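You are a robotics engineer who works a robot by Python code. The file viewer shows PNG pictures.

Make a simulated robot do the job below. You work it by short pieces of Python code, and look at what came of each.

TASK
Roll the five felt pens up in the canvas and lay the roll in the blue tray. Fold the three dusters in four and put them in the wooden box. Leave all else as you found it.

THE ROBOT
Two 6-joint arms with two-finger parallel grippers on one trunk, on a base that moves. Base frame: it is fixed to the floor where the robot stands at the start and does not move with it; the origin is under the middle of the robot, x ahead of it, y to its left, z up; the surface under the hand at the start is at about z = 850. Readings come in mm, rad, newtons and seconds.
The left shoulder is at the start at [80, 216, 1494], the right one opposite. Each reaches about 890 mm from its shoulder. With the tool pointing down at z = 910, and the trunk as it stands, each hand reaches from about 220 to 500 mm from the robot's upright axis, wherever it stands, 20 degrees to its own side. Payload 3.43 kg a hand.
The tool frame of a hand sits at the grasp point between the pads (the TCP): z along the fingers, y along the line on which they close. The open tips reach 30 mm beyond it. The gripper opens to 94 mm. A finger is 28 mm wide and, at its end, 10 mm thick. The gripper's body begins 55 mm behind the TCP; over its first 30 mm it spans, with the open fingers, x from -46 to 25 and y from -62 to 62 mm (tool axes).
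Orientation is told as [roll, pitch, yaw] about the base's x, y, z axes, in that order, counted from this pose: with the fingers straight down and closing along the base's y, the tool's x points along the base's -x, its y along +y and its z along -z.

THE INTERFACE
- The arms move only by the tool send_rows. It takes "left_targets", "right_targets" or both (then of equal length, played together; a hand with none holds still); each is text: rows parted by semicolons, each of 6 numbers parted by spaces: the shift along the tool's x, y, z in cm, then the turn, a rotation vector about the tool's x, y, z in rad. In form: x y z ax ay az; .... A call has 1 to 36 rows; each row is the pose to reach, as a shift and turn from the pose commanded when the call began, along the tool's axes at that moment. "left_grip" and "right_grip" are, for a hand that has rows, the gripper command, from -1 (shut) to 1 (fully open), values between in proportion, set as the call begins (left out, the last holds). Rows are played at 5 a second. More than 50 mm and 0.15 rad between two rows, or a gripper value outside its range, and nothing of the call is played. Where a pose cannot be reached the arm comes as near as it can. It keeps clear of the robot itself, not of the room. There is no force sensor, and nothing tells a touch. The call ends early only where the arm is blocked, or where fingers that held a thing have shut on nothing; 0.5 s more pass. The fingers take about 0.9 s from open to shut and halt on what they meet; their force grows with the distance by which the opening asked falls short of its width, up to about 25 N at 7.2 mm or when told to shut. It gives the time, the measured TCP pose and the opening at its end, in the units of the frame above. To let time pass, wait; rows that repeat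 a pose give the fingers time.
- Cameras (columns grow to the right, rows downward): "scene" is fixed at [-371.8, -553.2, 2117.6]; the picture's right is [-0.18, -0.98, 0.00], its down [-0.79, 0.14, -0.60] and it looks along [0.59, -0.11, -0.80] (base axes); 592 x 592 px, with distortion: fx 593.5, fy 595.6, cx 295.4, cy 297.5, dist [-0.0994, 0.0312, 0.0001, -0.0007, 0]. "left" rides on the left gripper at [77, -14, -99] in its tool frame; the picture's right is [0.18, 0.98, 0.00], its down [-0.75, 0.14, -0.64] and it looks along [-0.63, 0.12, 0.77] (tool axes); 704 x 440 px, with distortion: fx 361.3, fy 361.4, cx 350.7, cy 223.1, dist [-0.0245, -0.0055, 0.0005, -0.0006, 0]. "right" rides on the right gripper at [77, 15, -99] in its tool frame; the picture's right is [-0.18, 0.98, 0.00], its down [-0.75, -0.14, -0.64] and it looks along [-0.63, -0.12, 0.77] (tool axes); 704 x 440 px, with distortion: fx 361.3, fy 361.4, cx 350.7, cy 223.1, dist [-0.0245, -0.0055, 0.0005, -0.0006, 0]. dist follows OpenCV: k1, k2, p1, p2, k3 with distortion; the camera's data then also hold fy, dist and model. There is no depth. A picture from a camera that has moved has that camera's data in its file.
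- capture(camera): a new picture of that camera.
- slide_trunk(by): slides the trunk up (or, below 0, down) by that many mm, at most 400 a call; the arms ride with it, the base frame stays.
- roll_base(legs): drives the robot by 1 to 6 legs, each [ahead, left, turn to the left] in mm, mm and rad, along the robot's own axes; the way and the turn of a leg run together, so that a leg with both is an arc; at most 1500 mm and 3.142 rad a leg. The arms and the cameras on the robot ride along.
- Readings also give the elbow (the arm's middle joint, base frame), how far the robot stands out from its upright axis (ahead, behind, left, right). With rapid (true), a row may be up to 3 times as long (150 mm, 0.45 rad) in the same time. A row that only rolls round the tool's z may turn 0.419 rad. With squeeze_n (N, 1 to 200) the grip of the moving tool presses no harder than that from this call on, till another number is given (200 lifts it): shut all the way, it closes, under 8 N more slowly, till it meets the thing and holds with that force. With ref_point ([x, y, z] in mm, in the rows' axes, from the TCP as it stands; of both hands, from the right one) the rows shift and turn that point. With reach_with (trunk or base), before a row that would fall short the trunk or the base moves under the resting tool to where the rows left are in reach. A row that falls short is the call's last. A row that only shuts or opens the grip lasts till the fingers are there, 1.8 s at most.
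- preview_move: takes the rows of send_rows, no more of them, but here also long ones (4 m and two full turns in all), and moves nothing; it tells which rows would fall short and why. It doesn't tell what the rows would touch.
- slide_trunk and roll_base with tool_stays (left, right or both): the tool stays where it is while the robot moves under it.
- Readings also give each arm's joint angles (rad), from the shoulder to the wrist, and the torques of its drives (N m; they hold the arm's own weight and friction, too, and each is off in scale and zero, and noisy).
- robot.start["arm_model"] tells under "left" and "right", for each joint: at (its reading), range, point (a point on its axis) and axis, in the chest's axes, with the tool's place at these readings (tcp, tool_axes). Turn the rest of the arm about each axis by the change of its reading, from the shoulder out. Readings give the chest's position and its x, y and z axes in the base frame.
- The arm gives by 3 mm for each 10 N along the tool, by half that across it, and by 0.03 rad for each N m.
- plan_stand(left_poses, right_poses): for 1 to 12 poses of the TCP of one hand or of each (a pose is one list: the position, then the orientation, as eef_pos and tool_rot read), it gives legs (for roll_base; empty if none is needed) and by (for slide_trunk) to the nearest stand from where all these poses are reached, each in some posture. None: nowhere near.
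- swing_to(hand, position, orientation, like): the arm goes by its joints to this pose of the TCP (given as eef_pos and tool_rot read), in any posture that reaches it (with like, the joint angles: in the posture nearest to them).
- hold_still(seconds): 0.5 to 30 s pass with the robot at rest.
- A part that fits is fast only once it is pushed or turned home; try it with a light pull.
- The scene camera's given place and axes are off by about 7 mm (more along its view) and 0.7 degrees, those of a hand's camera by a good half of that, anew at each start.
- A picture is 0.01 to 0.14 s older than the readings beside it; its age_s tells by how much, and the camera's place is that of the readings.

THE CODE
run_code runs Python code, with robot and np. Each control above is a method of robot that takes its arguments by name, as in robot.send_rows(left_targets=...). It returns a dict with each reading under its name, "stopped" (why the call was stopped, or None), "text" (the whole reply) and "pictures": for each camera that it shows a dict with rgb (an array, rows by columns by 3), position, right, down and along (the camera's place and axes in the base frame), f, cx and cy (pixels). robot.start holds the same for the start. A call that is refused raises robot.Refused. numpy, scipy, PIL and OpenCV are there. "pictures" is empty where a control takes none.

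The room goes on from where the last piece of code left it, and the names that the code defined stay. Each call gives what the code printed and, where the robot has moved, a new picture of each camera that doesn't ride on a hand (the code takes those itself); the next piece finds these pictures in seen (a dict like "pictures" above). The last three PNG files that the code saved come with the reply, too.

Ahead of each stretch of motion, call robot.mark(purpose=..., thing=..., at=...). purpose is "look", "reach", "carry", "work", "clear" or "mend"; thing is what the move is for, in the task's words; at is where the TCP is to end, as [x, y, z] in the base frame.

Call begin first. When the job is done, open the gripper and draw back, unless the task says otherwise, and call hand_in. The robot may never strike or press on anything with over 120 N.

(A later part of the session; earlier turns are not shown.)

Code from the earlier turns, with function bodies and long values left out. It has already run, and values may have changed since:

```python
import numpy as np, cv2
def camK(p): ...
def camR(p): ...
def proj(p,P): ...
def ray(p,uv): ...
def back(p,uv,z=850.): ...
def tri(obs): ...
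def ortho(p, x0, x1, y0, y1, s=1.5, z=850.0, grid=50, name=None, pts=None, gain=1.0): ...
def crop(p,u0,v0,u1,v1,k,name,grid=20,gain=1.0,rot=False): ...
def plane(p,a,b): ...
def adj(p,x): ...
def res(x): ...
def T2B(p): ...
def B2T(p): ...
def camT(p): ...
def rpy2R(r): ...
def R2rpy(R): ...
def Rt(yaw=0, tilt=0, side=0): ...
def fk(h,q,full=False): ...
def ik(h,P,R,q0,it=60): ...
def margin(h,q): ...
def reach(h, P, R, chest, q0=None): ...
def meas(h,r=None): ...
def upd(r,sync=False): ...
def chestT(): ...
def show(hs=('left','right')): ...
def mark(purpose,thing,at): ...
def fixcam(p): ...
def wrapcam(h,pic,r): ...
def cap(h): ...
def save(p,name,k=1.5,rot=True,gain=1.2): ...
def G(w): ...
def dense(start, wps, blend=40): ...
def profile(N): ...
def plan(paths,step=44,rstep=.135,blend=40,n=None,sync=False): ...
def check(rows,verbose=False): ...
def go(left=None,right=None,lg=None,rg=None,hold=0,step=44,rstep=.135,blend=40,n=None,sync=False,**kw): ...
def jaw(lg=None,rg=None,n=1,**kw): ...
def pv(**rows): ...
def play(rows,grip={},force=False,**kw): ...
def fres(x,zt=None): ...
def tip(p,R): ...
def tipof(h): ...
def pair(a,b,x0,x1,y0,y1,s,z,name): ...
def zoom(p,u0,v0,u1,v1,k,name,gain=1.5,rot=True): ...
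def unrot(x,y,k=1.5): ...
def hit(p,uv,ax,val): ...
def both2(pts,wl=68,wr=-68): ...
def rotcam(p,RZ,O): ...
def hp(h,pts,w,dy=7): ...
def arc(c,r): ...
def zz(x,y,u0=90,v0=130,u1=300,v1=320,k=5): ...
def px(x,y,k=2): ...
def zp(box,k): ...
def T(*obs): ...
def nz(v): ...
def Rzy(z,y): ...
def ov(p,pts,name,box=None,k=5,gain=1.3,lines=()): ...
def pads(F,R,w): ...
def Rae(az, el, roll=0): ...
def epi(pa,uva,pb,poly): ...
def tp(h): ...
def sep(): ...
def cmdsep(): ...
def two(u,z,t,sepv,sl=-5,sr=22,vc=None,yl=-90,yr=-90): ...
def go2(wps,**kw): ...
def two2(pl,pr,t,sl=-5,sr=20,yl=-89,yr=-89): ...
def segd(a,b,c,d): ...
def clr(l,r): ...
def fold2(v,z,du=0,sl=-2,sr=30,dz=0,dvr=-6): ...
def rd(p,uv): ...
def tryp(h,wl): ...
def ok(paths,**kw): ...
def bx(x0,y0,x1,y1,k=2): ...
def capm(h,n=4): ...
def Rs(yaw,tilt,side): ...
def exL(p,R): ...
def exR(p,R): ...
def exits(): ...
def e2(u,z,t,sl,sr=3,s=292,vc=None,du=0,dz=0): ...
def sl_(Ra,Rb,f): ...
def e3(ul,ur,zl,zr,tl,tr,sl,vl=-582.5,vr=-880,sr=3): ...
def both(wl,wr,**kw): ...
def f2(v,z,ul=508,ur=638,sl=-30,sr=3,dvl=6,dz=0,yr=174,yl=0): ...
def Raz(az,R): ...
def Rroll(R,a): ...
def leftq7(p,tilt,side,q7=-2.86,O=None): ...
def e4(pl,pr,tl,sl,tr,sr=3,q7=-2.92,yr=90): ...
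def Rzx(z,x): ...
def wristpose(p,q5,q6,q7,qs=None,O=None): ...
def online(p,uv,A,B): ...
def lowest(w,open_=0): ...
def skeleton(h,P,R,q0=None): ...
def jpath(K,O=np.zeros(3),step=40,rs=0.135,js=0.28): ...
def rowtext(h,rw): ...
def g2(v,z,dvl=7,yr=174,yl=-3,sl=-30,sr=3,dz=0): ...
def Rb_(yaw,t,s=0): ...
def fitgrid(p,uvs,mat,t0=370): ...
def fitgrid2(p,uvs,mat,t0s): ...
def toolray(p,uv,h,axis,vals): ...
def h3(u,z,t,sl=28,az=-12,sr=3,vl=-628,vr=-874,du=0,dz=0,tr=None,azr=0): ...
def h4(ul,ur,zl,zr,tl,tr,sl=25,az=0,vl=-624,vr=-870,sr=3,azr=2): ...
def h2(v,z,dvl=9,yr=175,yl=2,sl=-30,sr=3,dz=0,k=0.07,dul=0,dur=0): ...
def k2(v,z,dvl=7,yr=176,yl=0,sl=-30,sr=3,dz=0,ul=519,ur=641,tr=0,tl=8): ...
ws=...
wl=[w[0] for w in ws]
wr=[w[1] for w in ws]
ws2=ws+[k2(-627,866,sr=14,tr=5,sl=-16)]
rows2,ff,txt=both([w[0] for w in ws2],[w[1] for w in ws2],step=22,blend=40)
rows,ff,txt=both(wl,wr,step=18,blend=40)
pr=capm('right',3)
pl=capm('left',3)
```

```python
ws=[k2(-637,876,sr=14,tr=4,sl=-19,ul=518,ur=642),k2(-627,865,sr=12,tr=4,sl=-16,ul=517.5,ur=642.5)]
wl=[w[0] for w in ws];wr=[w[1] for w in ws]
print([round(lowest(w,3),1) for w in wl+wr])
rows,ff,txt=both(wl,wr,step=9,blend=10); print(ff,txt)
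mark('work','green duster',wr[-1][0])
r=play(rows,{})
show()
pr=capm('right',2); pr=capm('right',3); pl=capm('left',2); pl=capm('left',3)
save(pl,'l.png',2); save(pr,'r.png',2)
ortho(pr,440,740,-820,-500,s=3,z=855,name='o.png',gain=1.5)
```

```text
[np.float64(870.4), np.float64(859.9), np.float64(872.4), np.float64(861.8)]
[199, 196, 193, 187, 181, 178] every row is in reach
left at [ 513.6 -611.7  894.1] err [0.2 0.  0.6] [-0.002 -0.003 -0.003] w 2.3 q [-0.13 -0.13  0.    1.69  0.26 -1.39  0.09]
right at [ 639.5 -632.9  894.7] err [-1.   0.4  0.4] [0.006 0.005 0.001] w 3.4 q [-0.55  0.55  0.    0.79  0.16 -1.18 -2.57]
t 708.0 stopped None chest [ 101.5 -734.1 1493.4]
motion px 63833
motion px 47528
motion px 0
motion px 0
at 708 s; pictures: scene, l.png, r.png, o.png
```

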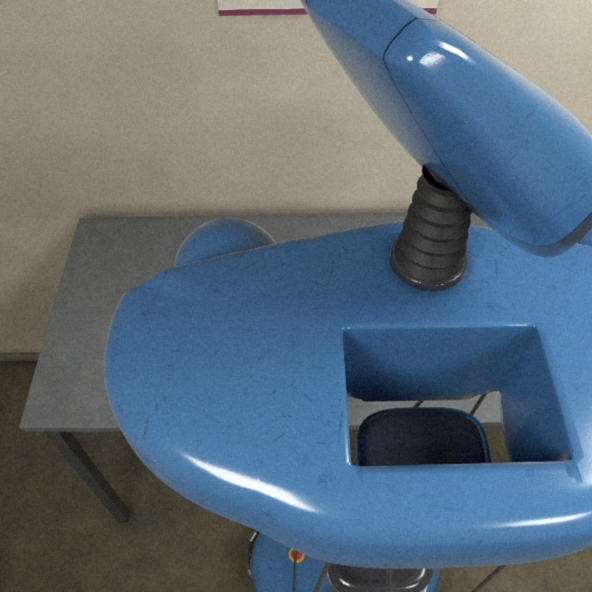

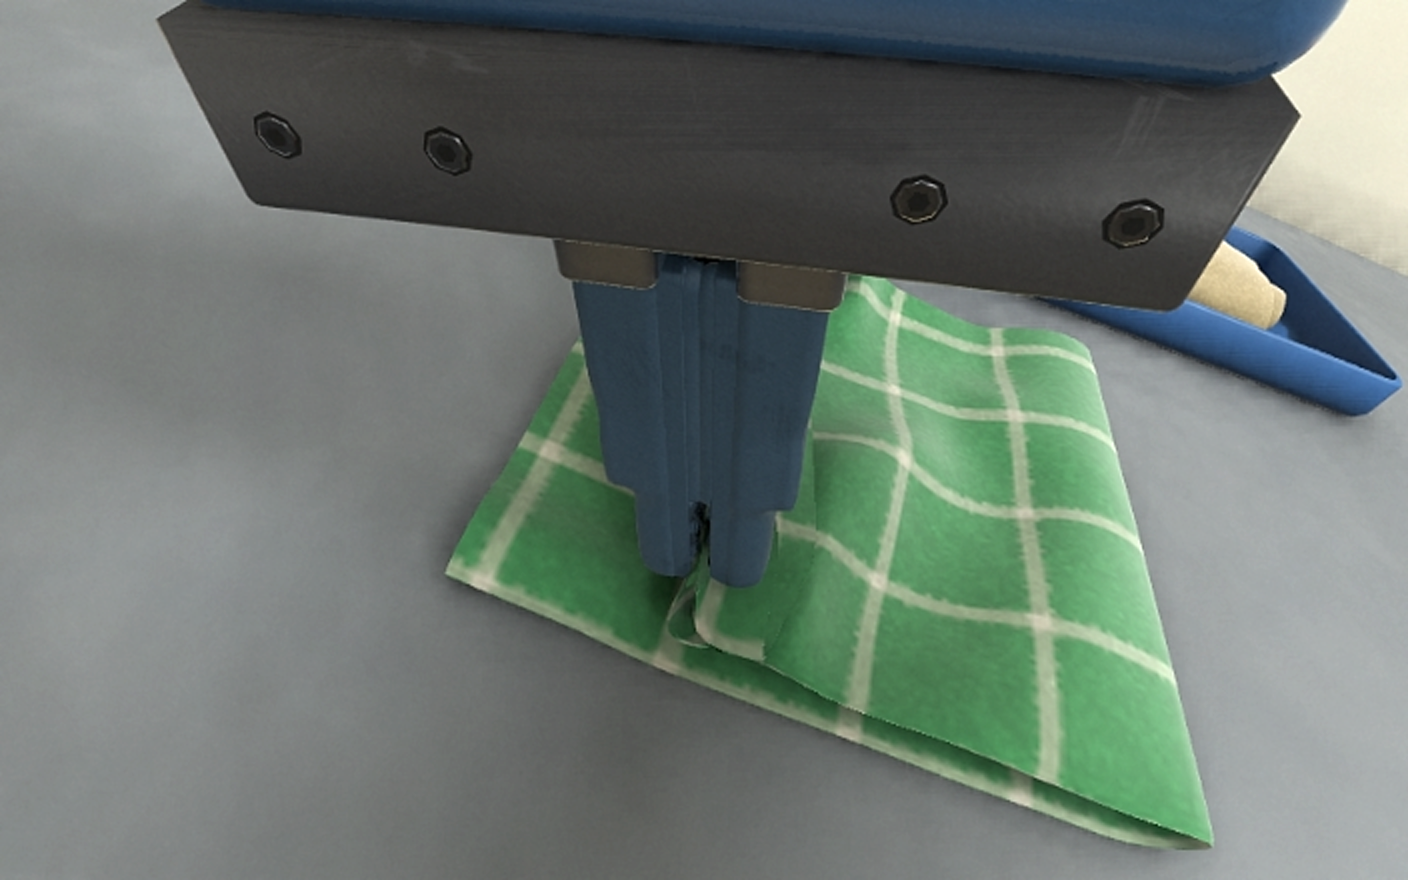

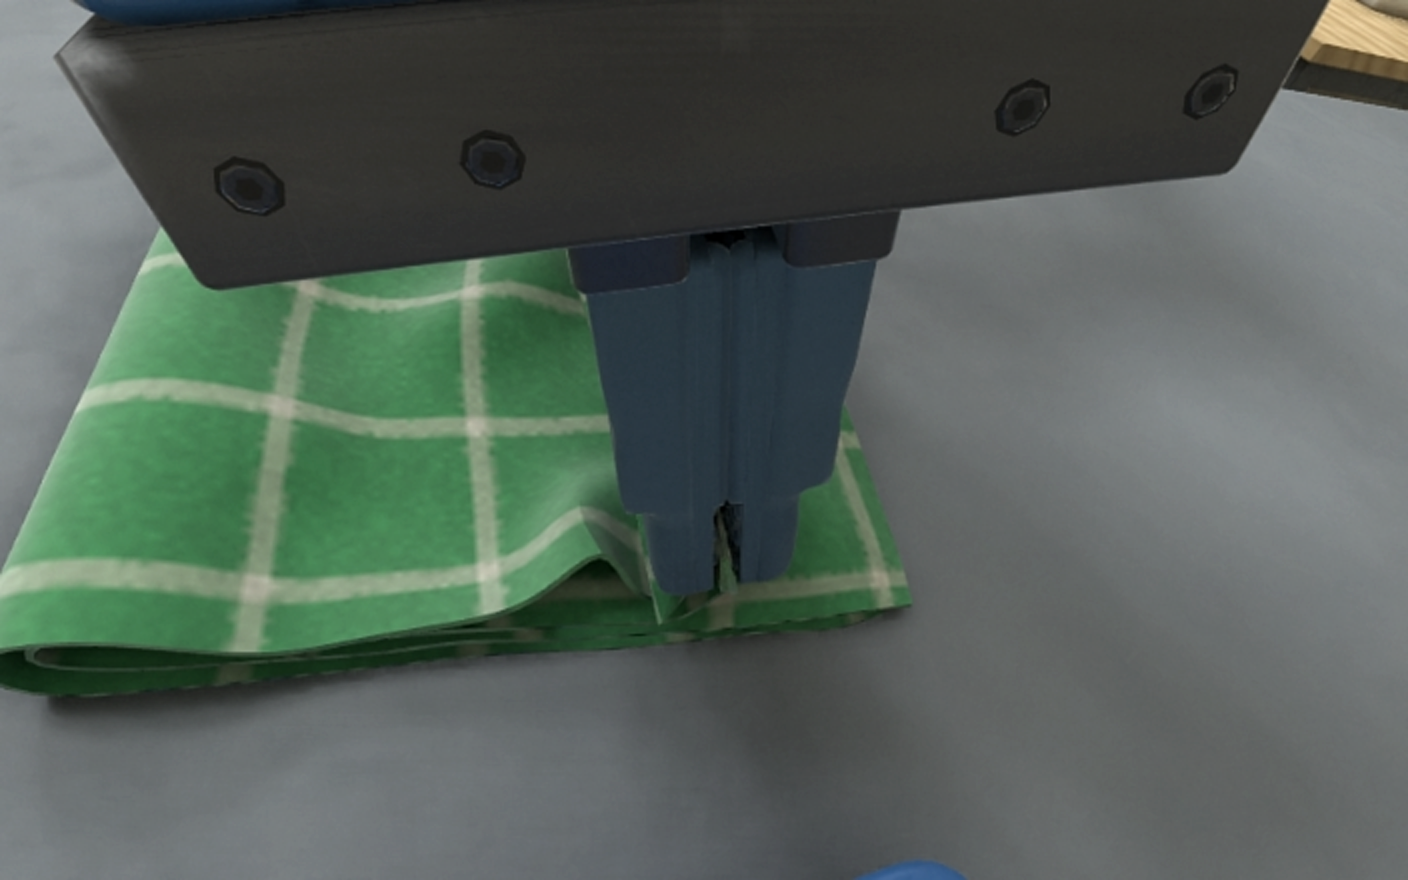

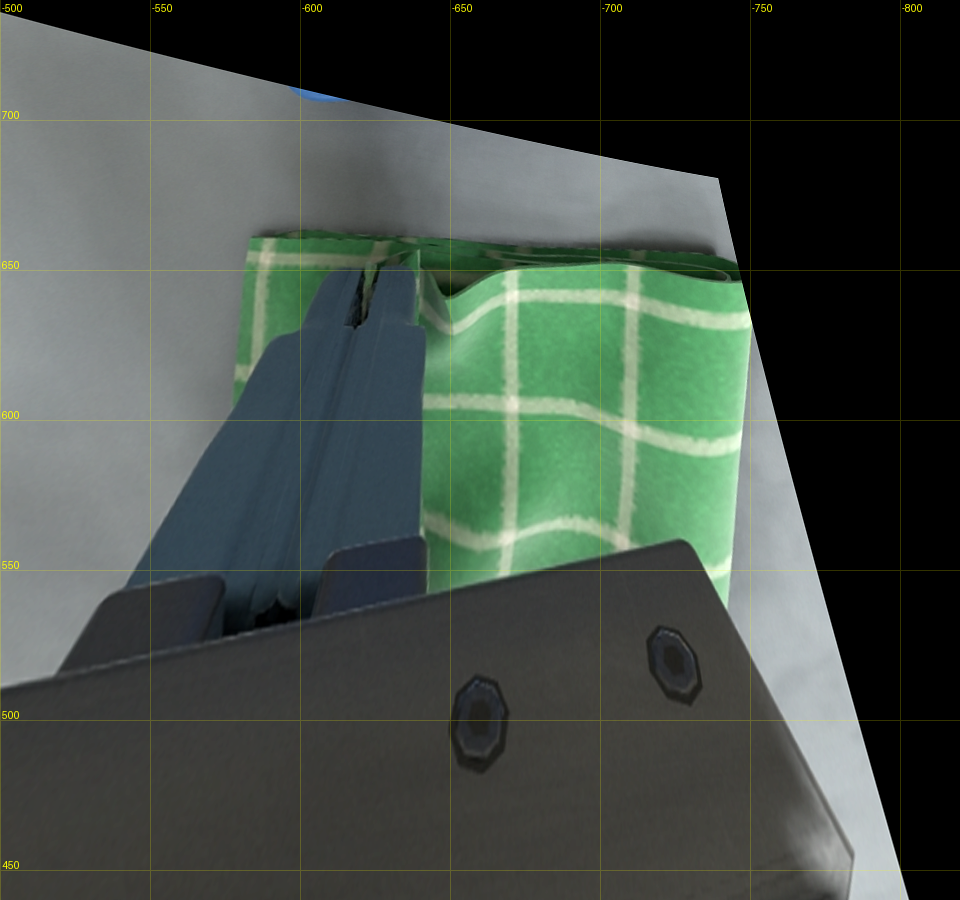

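```python
pr=capm('right',3); pr=capm('right',3); pl=capm('left',3)
show()
zoom(pr,*bx(400,400,940,700),5,'z.png',1.8)
zoom(pl,*bx(420,400,960,780),5,'z2.png',1.6)
ortho(pl,440,740,-820,-500,s=3,z=855,name='o.png',gain=1.5)
```

```text
motion px 0
motion px 0
motion px 570
left at [ 513.6 -611.7  894.1] err [0.2 0.  0.6] [-0.002 -0.003 -0.003] w 2.3 q [-0.13 -0.13  0.    1.69  0.26 -1.39  0.09]
right at [ 639.5 -632.9  894.7] err [-1.   0.4  0.4] [0.006 0.005 0.001] w 3.4 q [-0.55  0.55  0.    0.79  0.16 -1.18 -2.57]
t 708.0 stopped None chest [ 101.5 -734.1 1493.4]
at 708 s; pictures: z.png, z2.png, o.png
```

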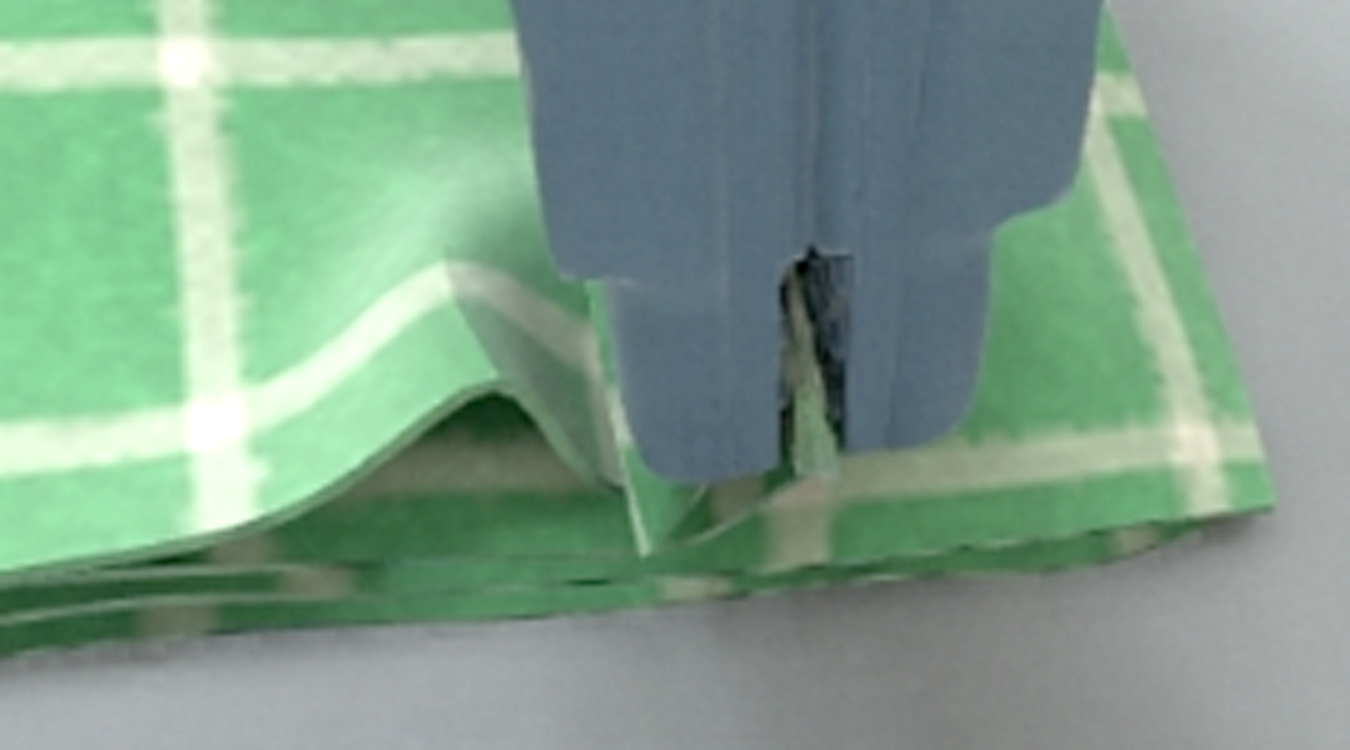

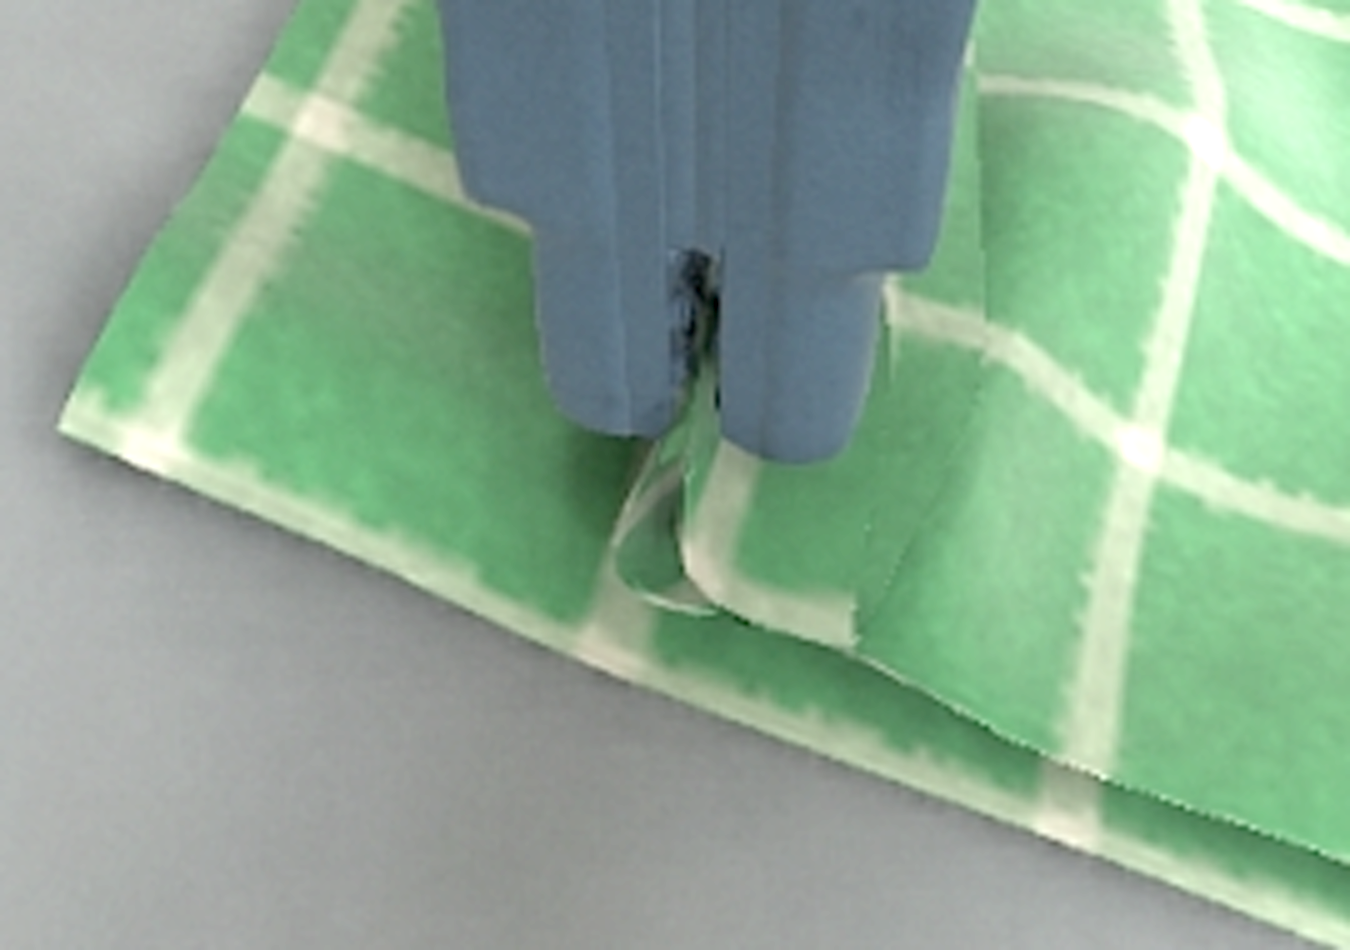

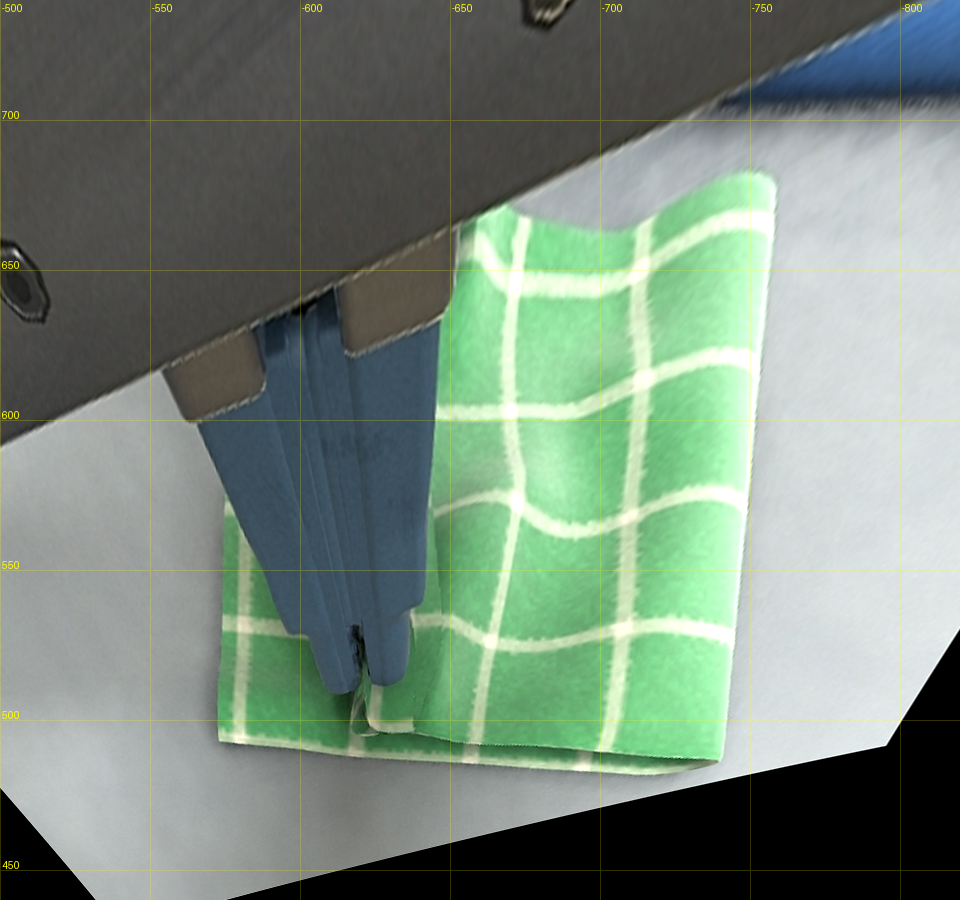

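```python
mark('work','green duster',tip([643.5,-619,866],Rt(175,4,12))[0])
r=go(right=[tip([643.5,-619,866],Rt(175,4,12))],step=5)
show(('right',))
pr=capm('right',3); pr=capm('right',3)
zoom(pr,*bx(300,400,940,700),4,'z.png',1.8)
```

```text
right at [ 640.5 -625.4  895.2] err [-1.  -0.1 -0.1] [0.004 0.009 0.005] w 3.4 q [-0.56  0.57  0.    0.75  0.16 -1.16 -2.55]
t 708.9 stopped None chest [ 101.5 -734.1 1493.4]
motion px 0
motion px 0
at 709 s; pictures: scene, z.png
```

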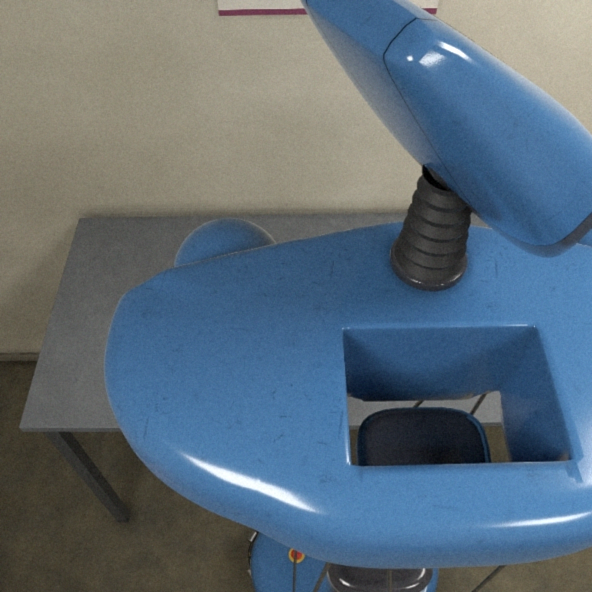

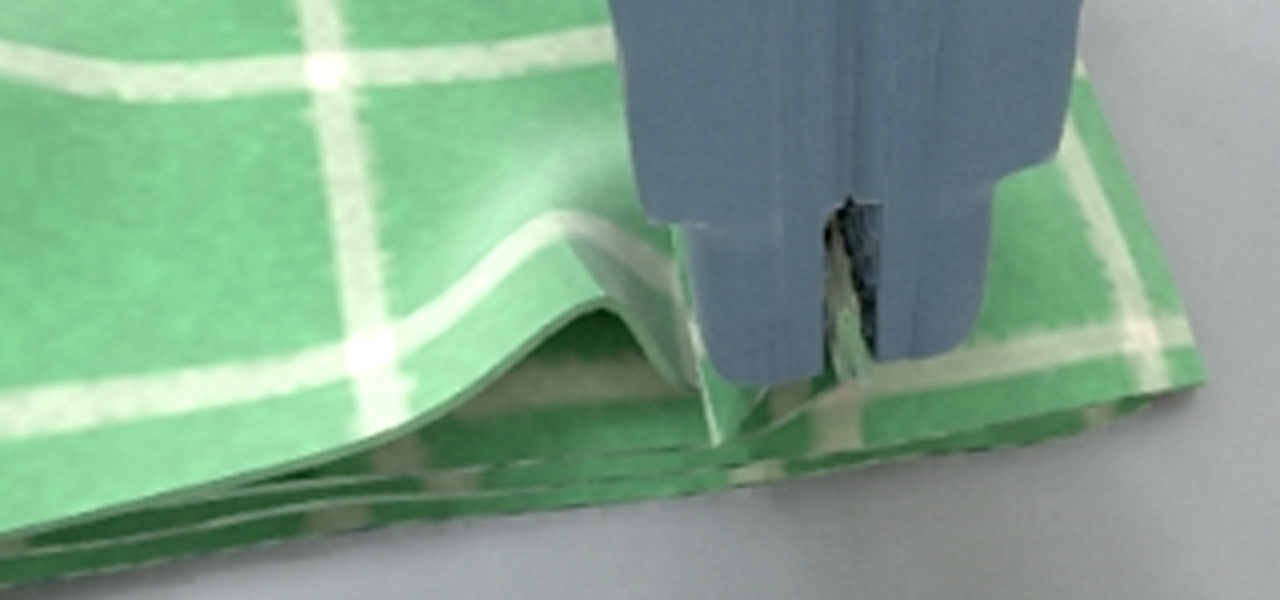

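```python
wl=[tip([517.5,-625,865],Rt(0,4,-8)),tip([517.5,-632,865],Rt(0,2,0))]
wr=[tip([643.5,-622,867],Rt(176,4,11)),tip([643.5,-626,868],Rt(176,4,10))]
print([round(lowest(w,50),1) for w in wl+wr])
rows,ff,txt=both(wl,wr,n=6); print(ff,txt, clr(wl[-1],wr[-1]))
mark('work','green duster',wr[-1][0])
r=play(rows,{'left':50,'right':50})
show()
pr=capm('right',2); pr=capm('right',3); pl=capm('left',2); pl=capm('left',3)
save(pl,'l.png',2); save(pr,'r.png',2)
```

```text
[np.float64(859.2), np.float64(864.5), np.float64(859.4), np.float64(861.0)]
[164, 148, 131, 115, 103, 96] every row is in reach {'el': 0.0, 'er': 0.0, 'ml': 0.45, 'mr': 0.46, 'ff': 96, 'fh': 123, 'hf': 96, 'hh': 122, 'q7': (np.float64(0.33), np.float64(-2.54))}
left at [ 516.1 -632.7  894.6] err [-0.4 -0.7 -0.4] [ 0.002 -0.002  0.   ] w 50.0 q [-0.34 -0.02  0.    1.61 -0.01 -1.56  0.34]
right at [ 641.2 -630.6  898. ] err [-0.2  0.6  0.5] [-0.001  0.006 -0.002] w 50.0 q [-0.56  0.57  0.    0.76  0.12 -1.19 -2.54]
t 710.6 stopped None chest [ 101.8 -733.9 1493.4]
motion px 0
motion px 0
motion px 2
motion px 0
at 711 s; pictures: scene, l.png, r.png
```

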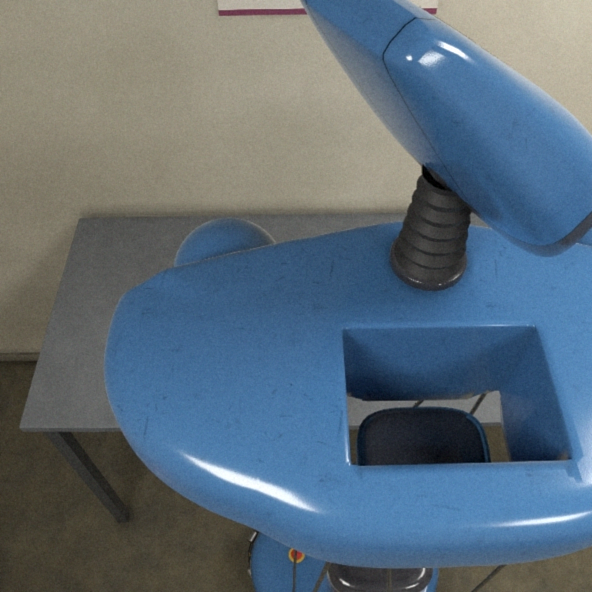

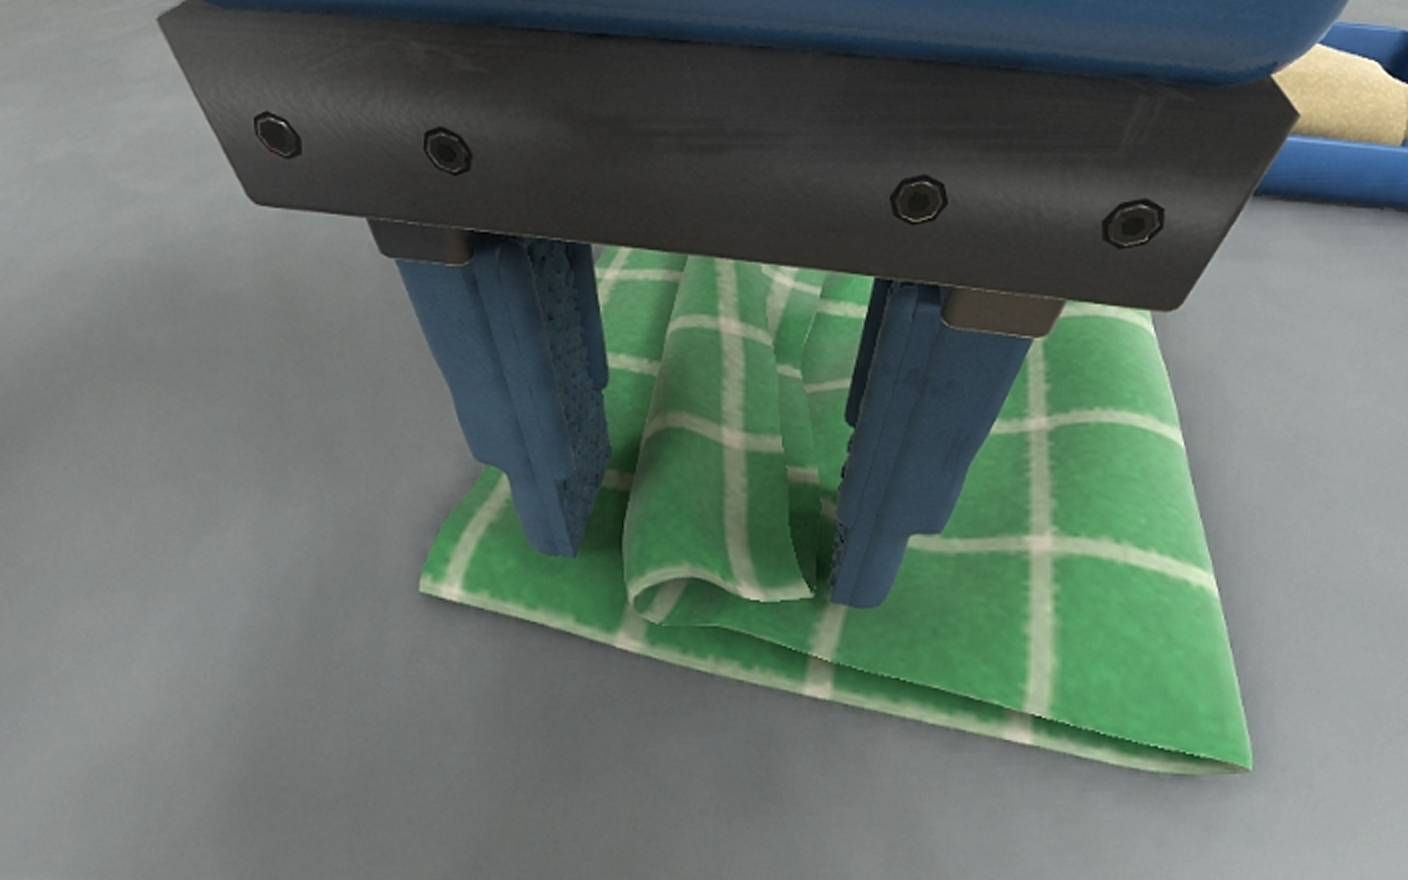

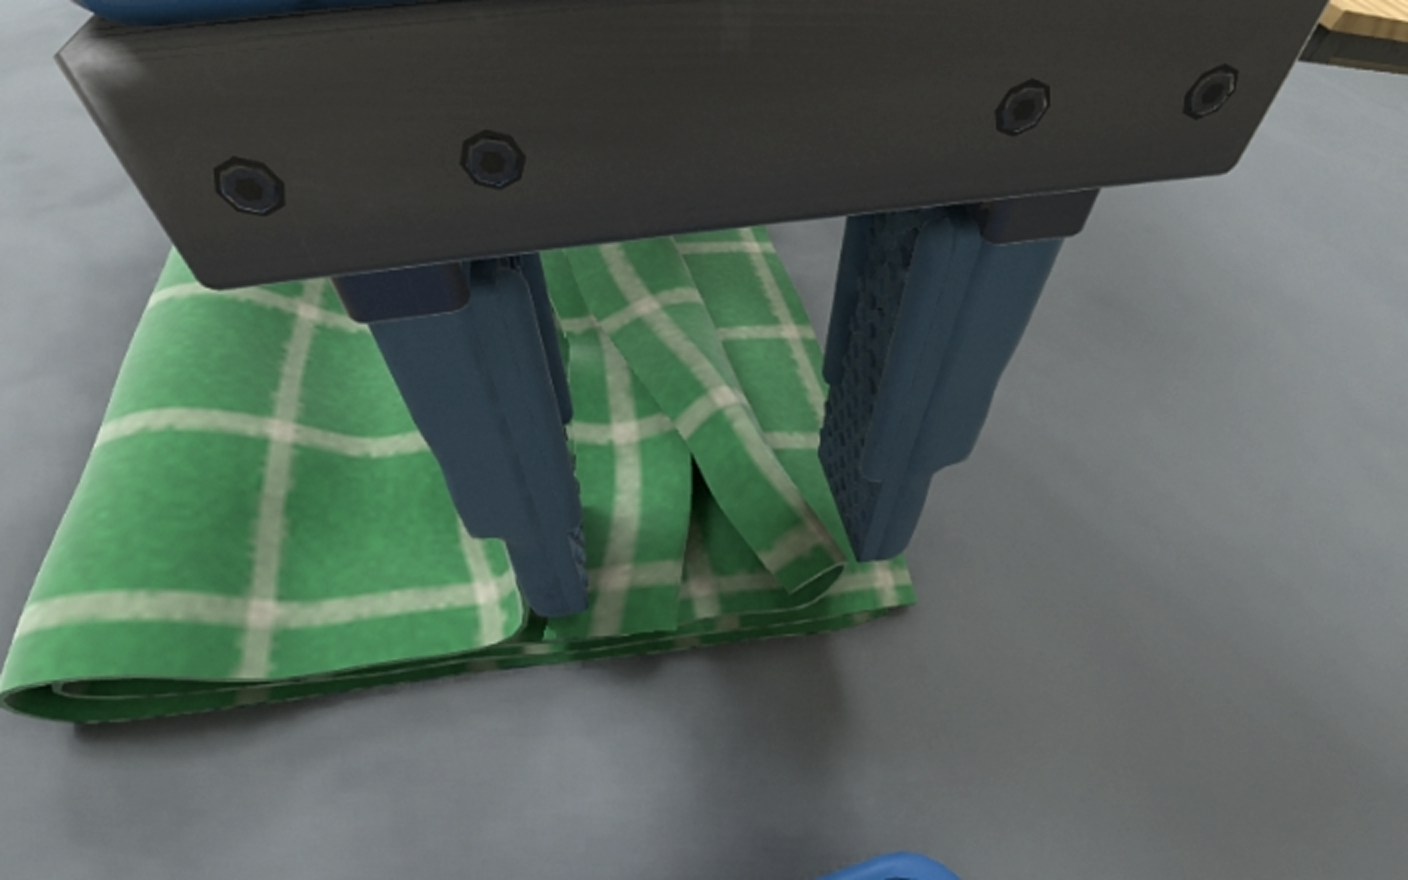

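```python
zoom(pr,*bx(400,240,960,720),5,'z.png',2.0)
zoom(pl,*bx(420,240,960,720),5,'z2.png',1.6)
```

```text
at 711 s; pictures: z.png, z2.png
```

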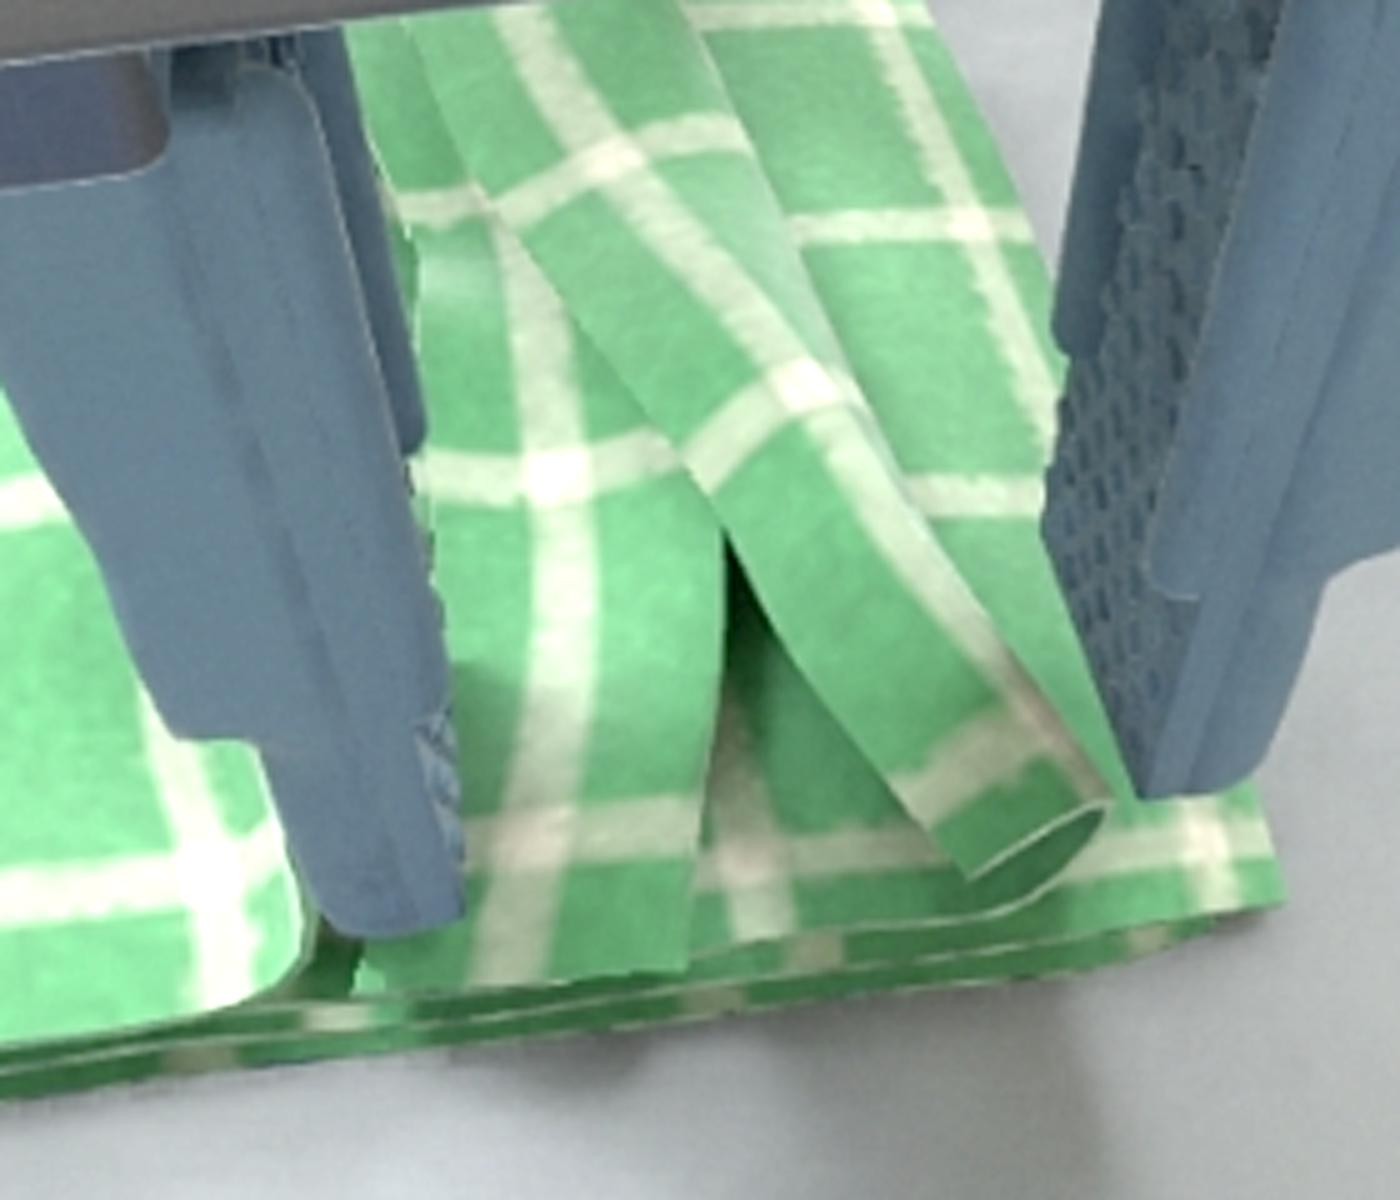

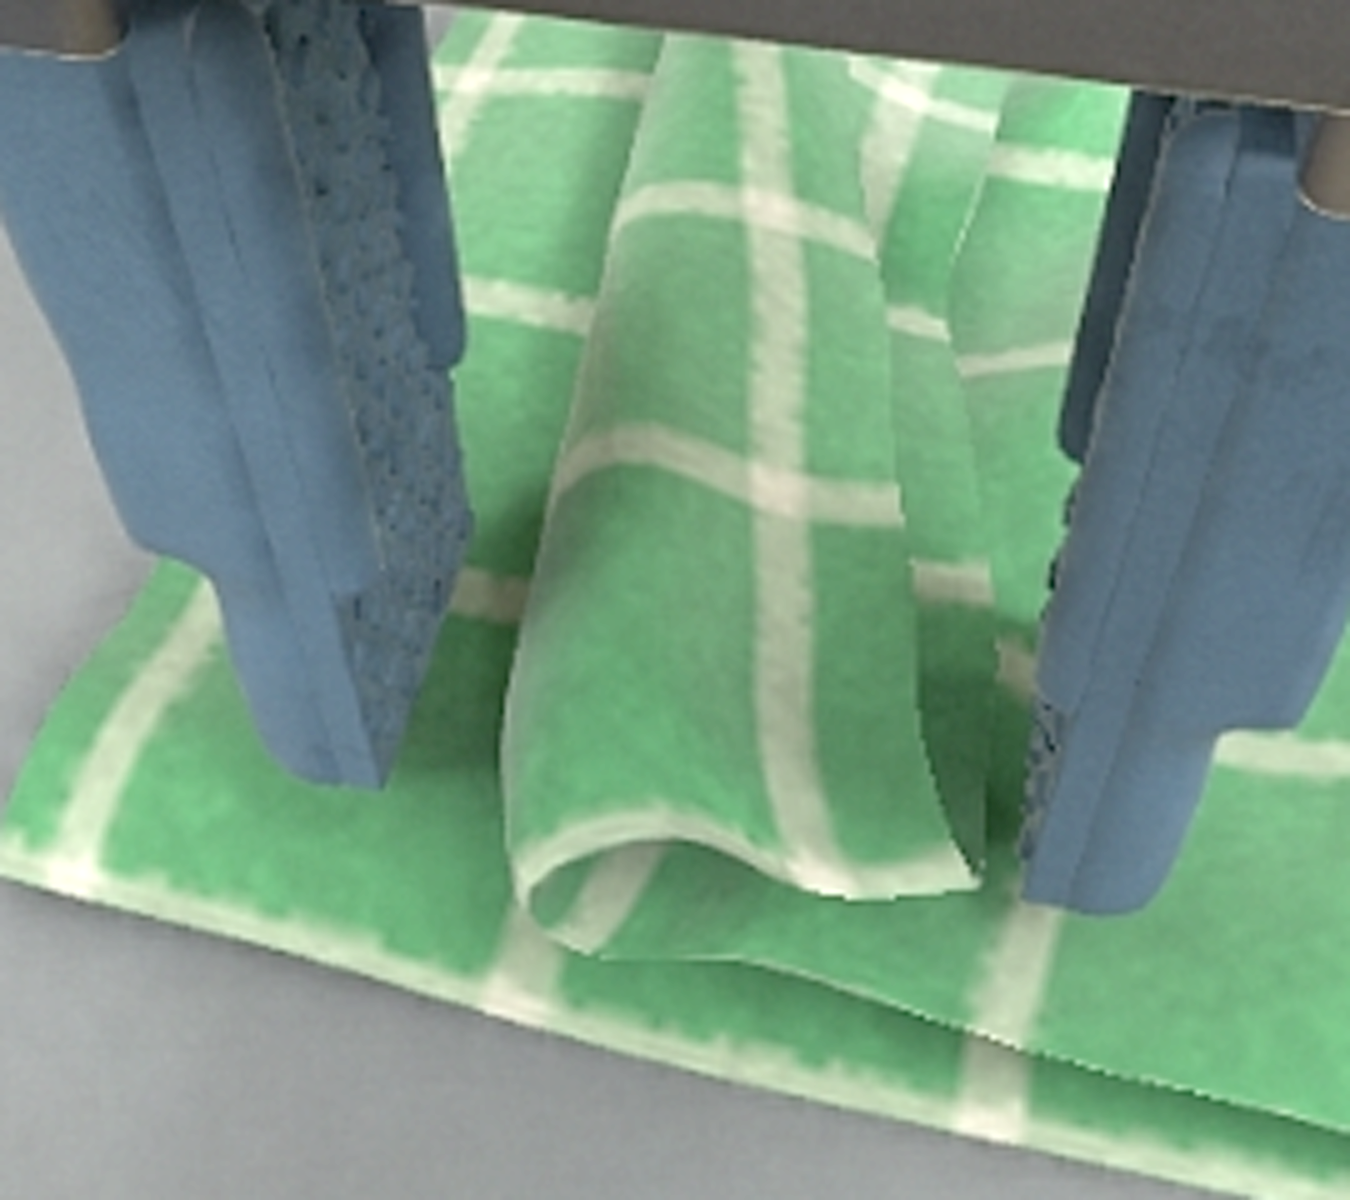

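```python
wl=[tip([517.5,-612,865.5],Rt(0,2,0)),tip([517,-586,868],Rt(0,2,0)),tip([517,-552,872],Rt(0,2,0))]
wr=[tip([643.5,-605,870],Rt(177,4,13)),tip([643.5,-578,874.5],Rt(178,4,17)),tip([643,-548,878.5],Rt(178,5,20))]
print([round(lowest(w,50),1) for w in wl+wr])
rows,ff,txt=both(wl,wr,step=9,blend=15); print(ff,txt); check(rows,True)
print(clr(wl[-1],wr[-1]))
```

```text
[np.float64(865.0), np.float64(867.5), np.float64(871.5), np.float64(861.2), np.float64(863.4), np.float64(865.4)]
[99, 103, 106, 110, 114, 118, 120, 123, 126, 128, 129] every row is in reach
left 11 rows; margin 0.43 jump 0.02 end [-0.11 -0.07  0.    1.69 -0.   -1.58  0.1 ]
right 11 rows; margin 0.4 jump 0.02 end [-0.63  0.67  0.    0.58  0.27 -0.99 -2.6 ]
{'el': 0.0, 'er': 0.0, 'ml': 0.43, 'mr': 0.4, 'ff': 129, 'fh': 137, 'hf': 129, 'hh': 124, 'q7': (np.float64(0.1), np.float64(-2.6))}
at 711 s; pictures: scene
```

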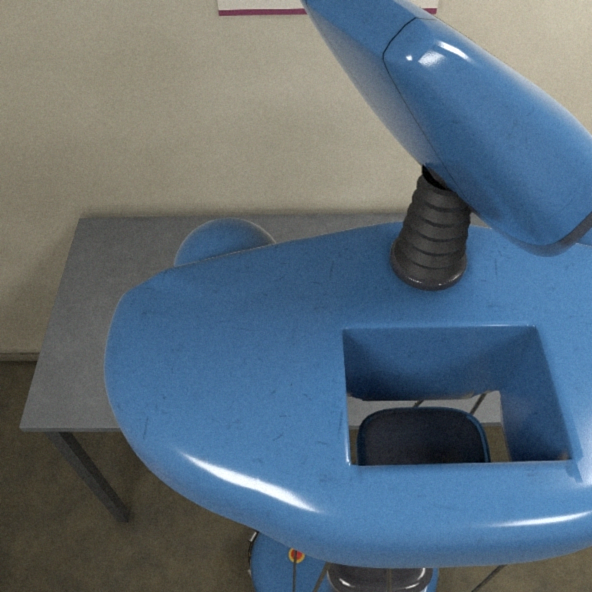

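```python
mark('work','green duster',wr[1][0])
rows,ff,txt=both(wl[:2],wr[:2],step=9,blend=15)
r=play(rows,{})
show()
pr=capm('right',2); pr=capm('right',3); pl=capm('left',2); pl=capm('left',3)
save(pl,'l.png',2); save(pr,'r.png',2)
```

```text
left at [ 516.2 -586.   897.9] err [ 0.3  0.  -0.1] [ 0.002 -0.002  0.   ] w 50.0 q [-0.21 -0.06  0.    1.66 -0.01 -1.57  0.21]
right at [ 641.5 -586.2  903.6] err [0.1 0.6 0.5] [-0.001  0.008 -0.002] w 50.2 q [-0.59  0.64  0.    0.65  0.24 -1.08 -2.6 ]
t 712.4 stopped None chest [ 101.7 -733.8 1493.4]
motion px 0
motion px 0
motion px 0
motion px 0
at 712 s; pictures: scene, l.png, r.png
```

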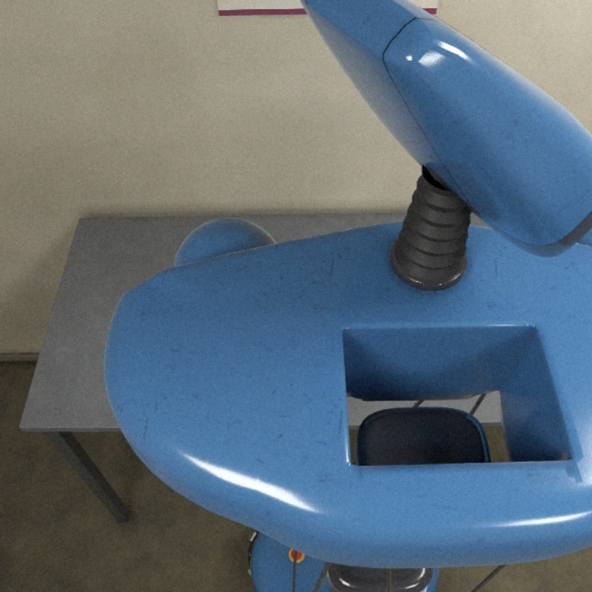

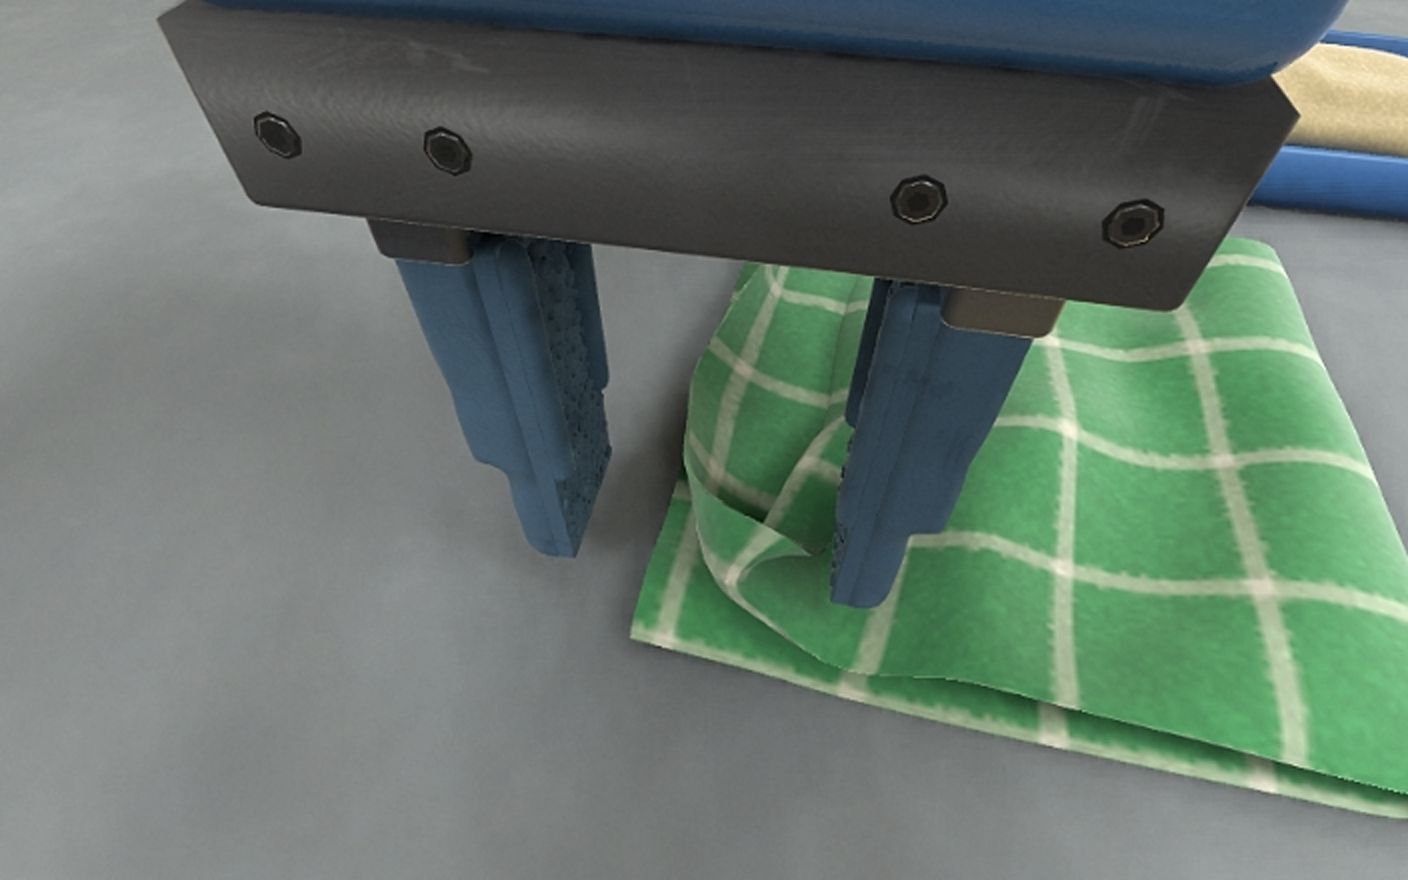

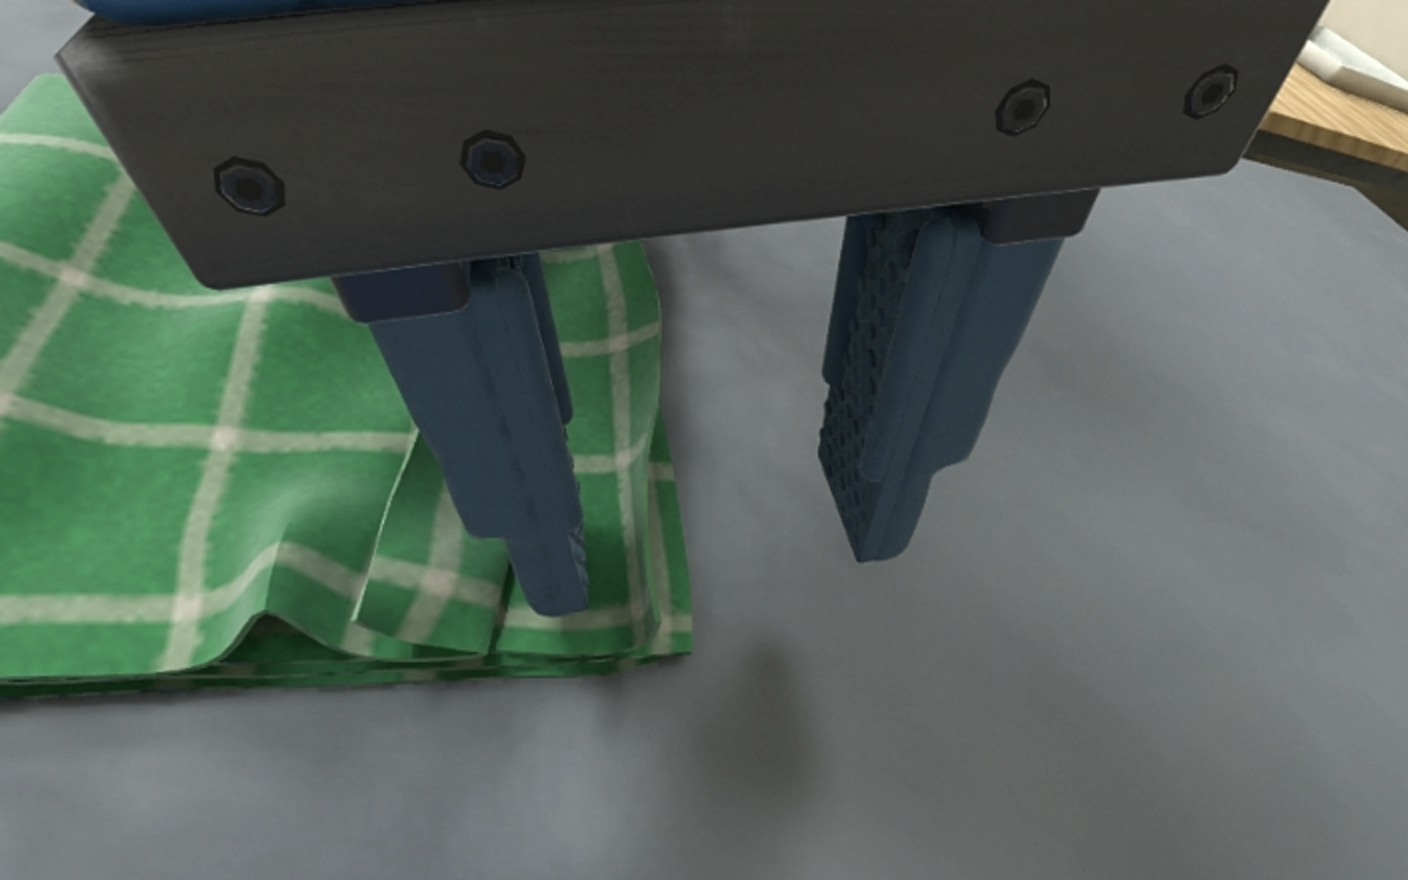

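```python
zoom(pr,*bx(140,240,740,720),5,'z.png',2.0)
zoom(pl,*bx(600,240,1120,760),5,'z2.png',1.6)
for nm,(x,y) in dict(hemcorner=(355,622),hemedge=(385,515),hemedge2=(415,435),crease=(487,652),crease2=(508,565),bump=(265,612),stripe=(178,665),endc=(690,653),innerend=(655,640)).items():
    print(nm,[np.round(back(pr,px(x,y),z),1) for z in (856,862,868)])
```

```text
hemcorner [array([ 651.5, -644.2,  856. ]), array([ 654.2, -643.7,  862. ]), array([ 656.9, -643.2,  868. ])]
hemedge [array([ 628.7, -640. ,  856. ]), array([ 632.4, -639.7,  862. ]), array([ 636.2, -639.4,  868. ])]
hemedge2 [array([ 608.1, -634.7,  856. ]), array([ 612.8, -634.6,  862. ]), array([ 617.4, -634.5,  868. ])]
crease [array([ 659.3, -621.2,  856. ]), array([ 661.6, -621.7,  862. ]), array([ 664. , -622.2,  868. ])]
crease2 [array([ 641.2, -616.3,  856. ]), array([ 644.4, -617.1,  862. ]), array([ 647.6, -617.8,  868. ])]
bump [array([ 648.5, -659.1,  856. ]), array([ 651.4, -657.9,  862. ]), array([ 654.2, -656.8,  868. ])]
stripe [array([ 657.3, -670.9,  856. ]), array([ 659.7, -669.3,  862. ]), array([ 662.2, -667.6,  868. ])]
endc [array([ 663.2, -581.4,  856. ]), array([ 665.4, -583.7,  862. ]), array([ 667.6, -586. ,  868. ])]
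innerend [array([ 659.8, -588.3,  856. ]), array([ 662.1, -590.2,  862. ]), array([ 664.5, -592.2,  868. ])]
at 712 s; pictures: z.png, z2.png
```

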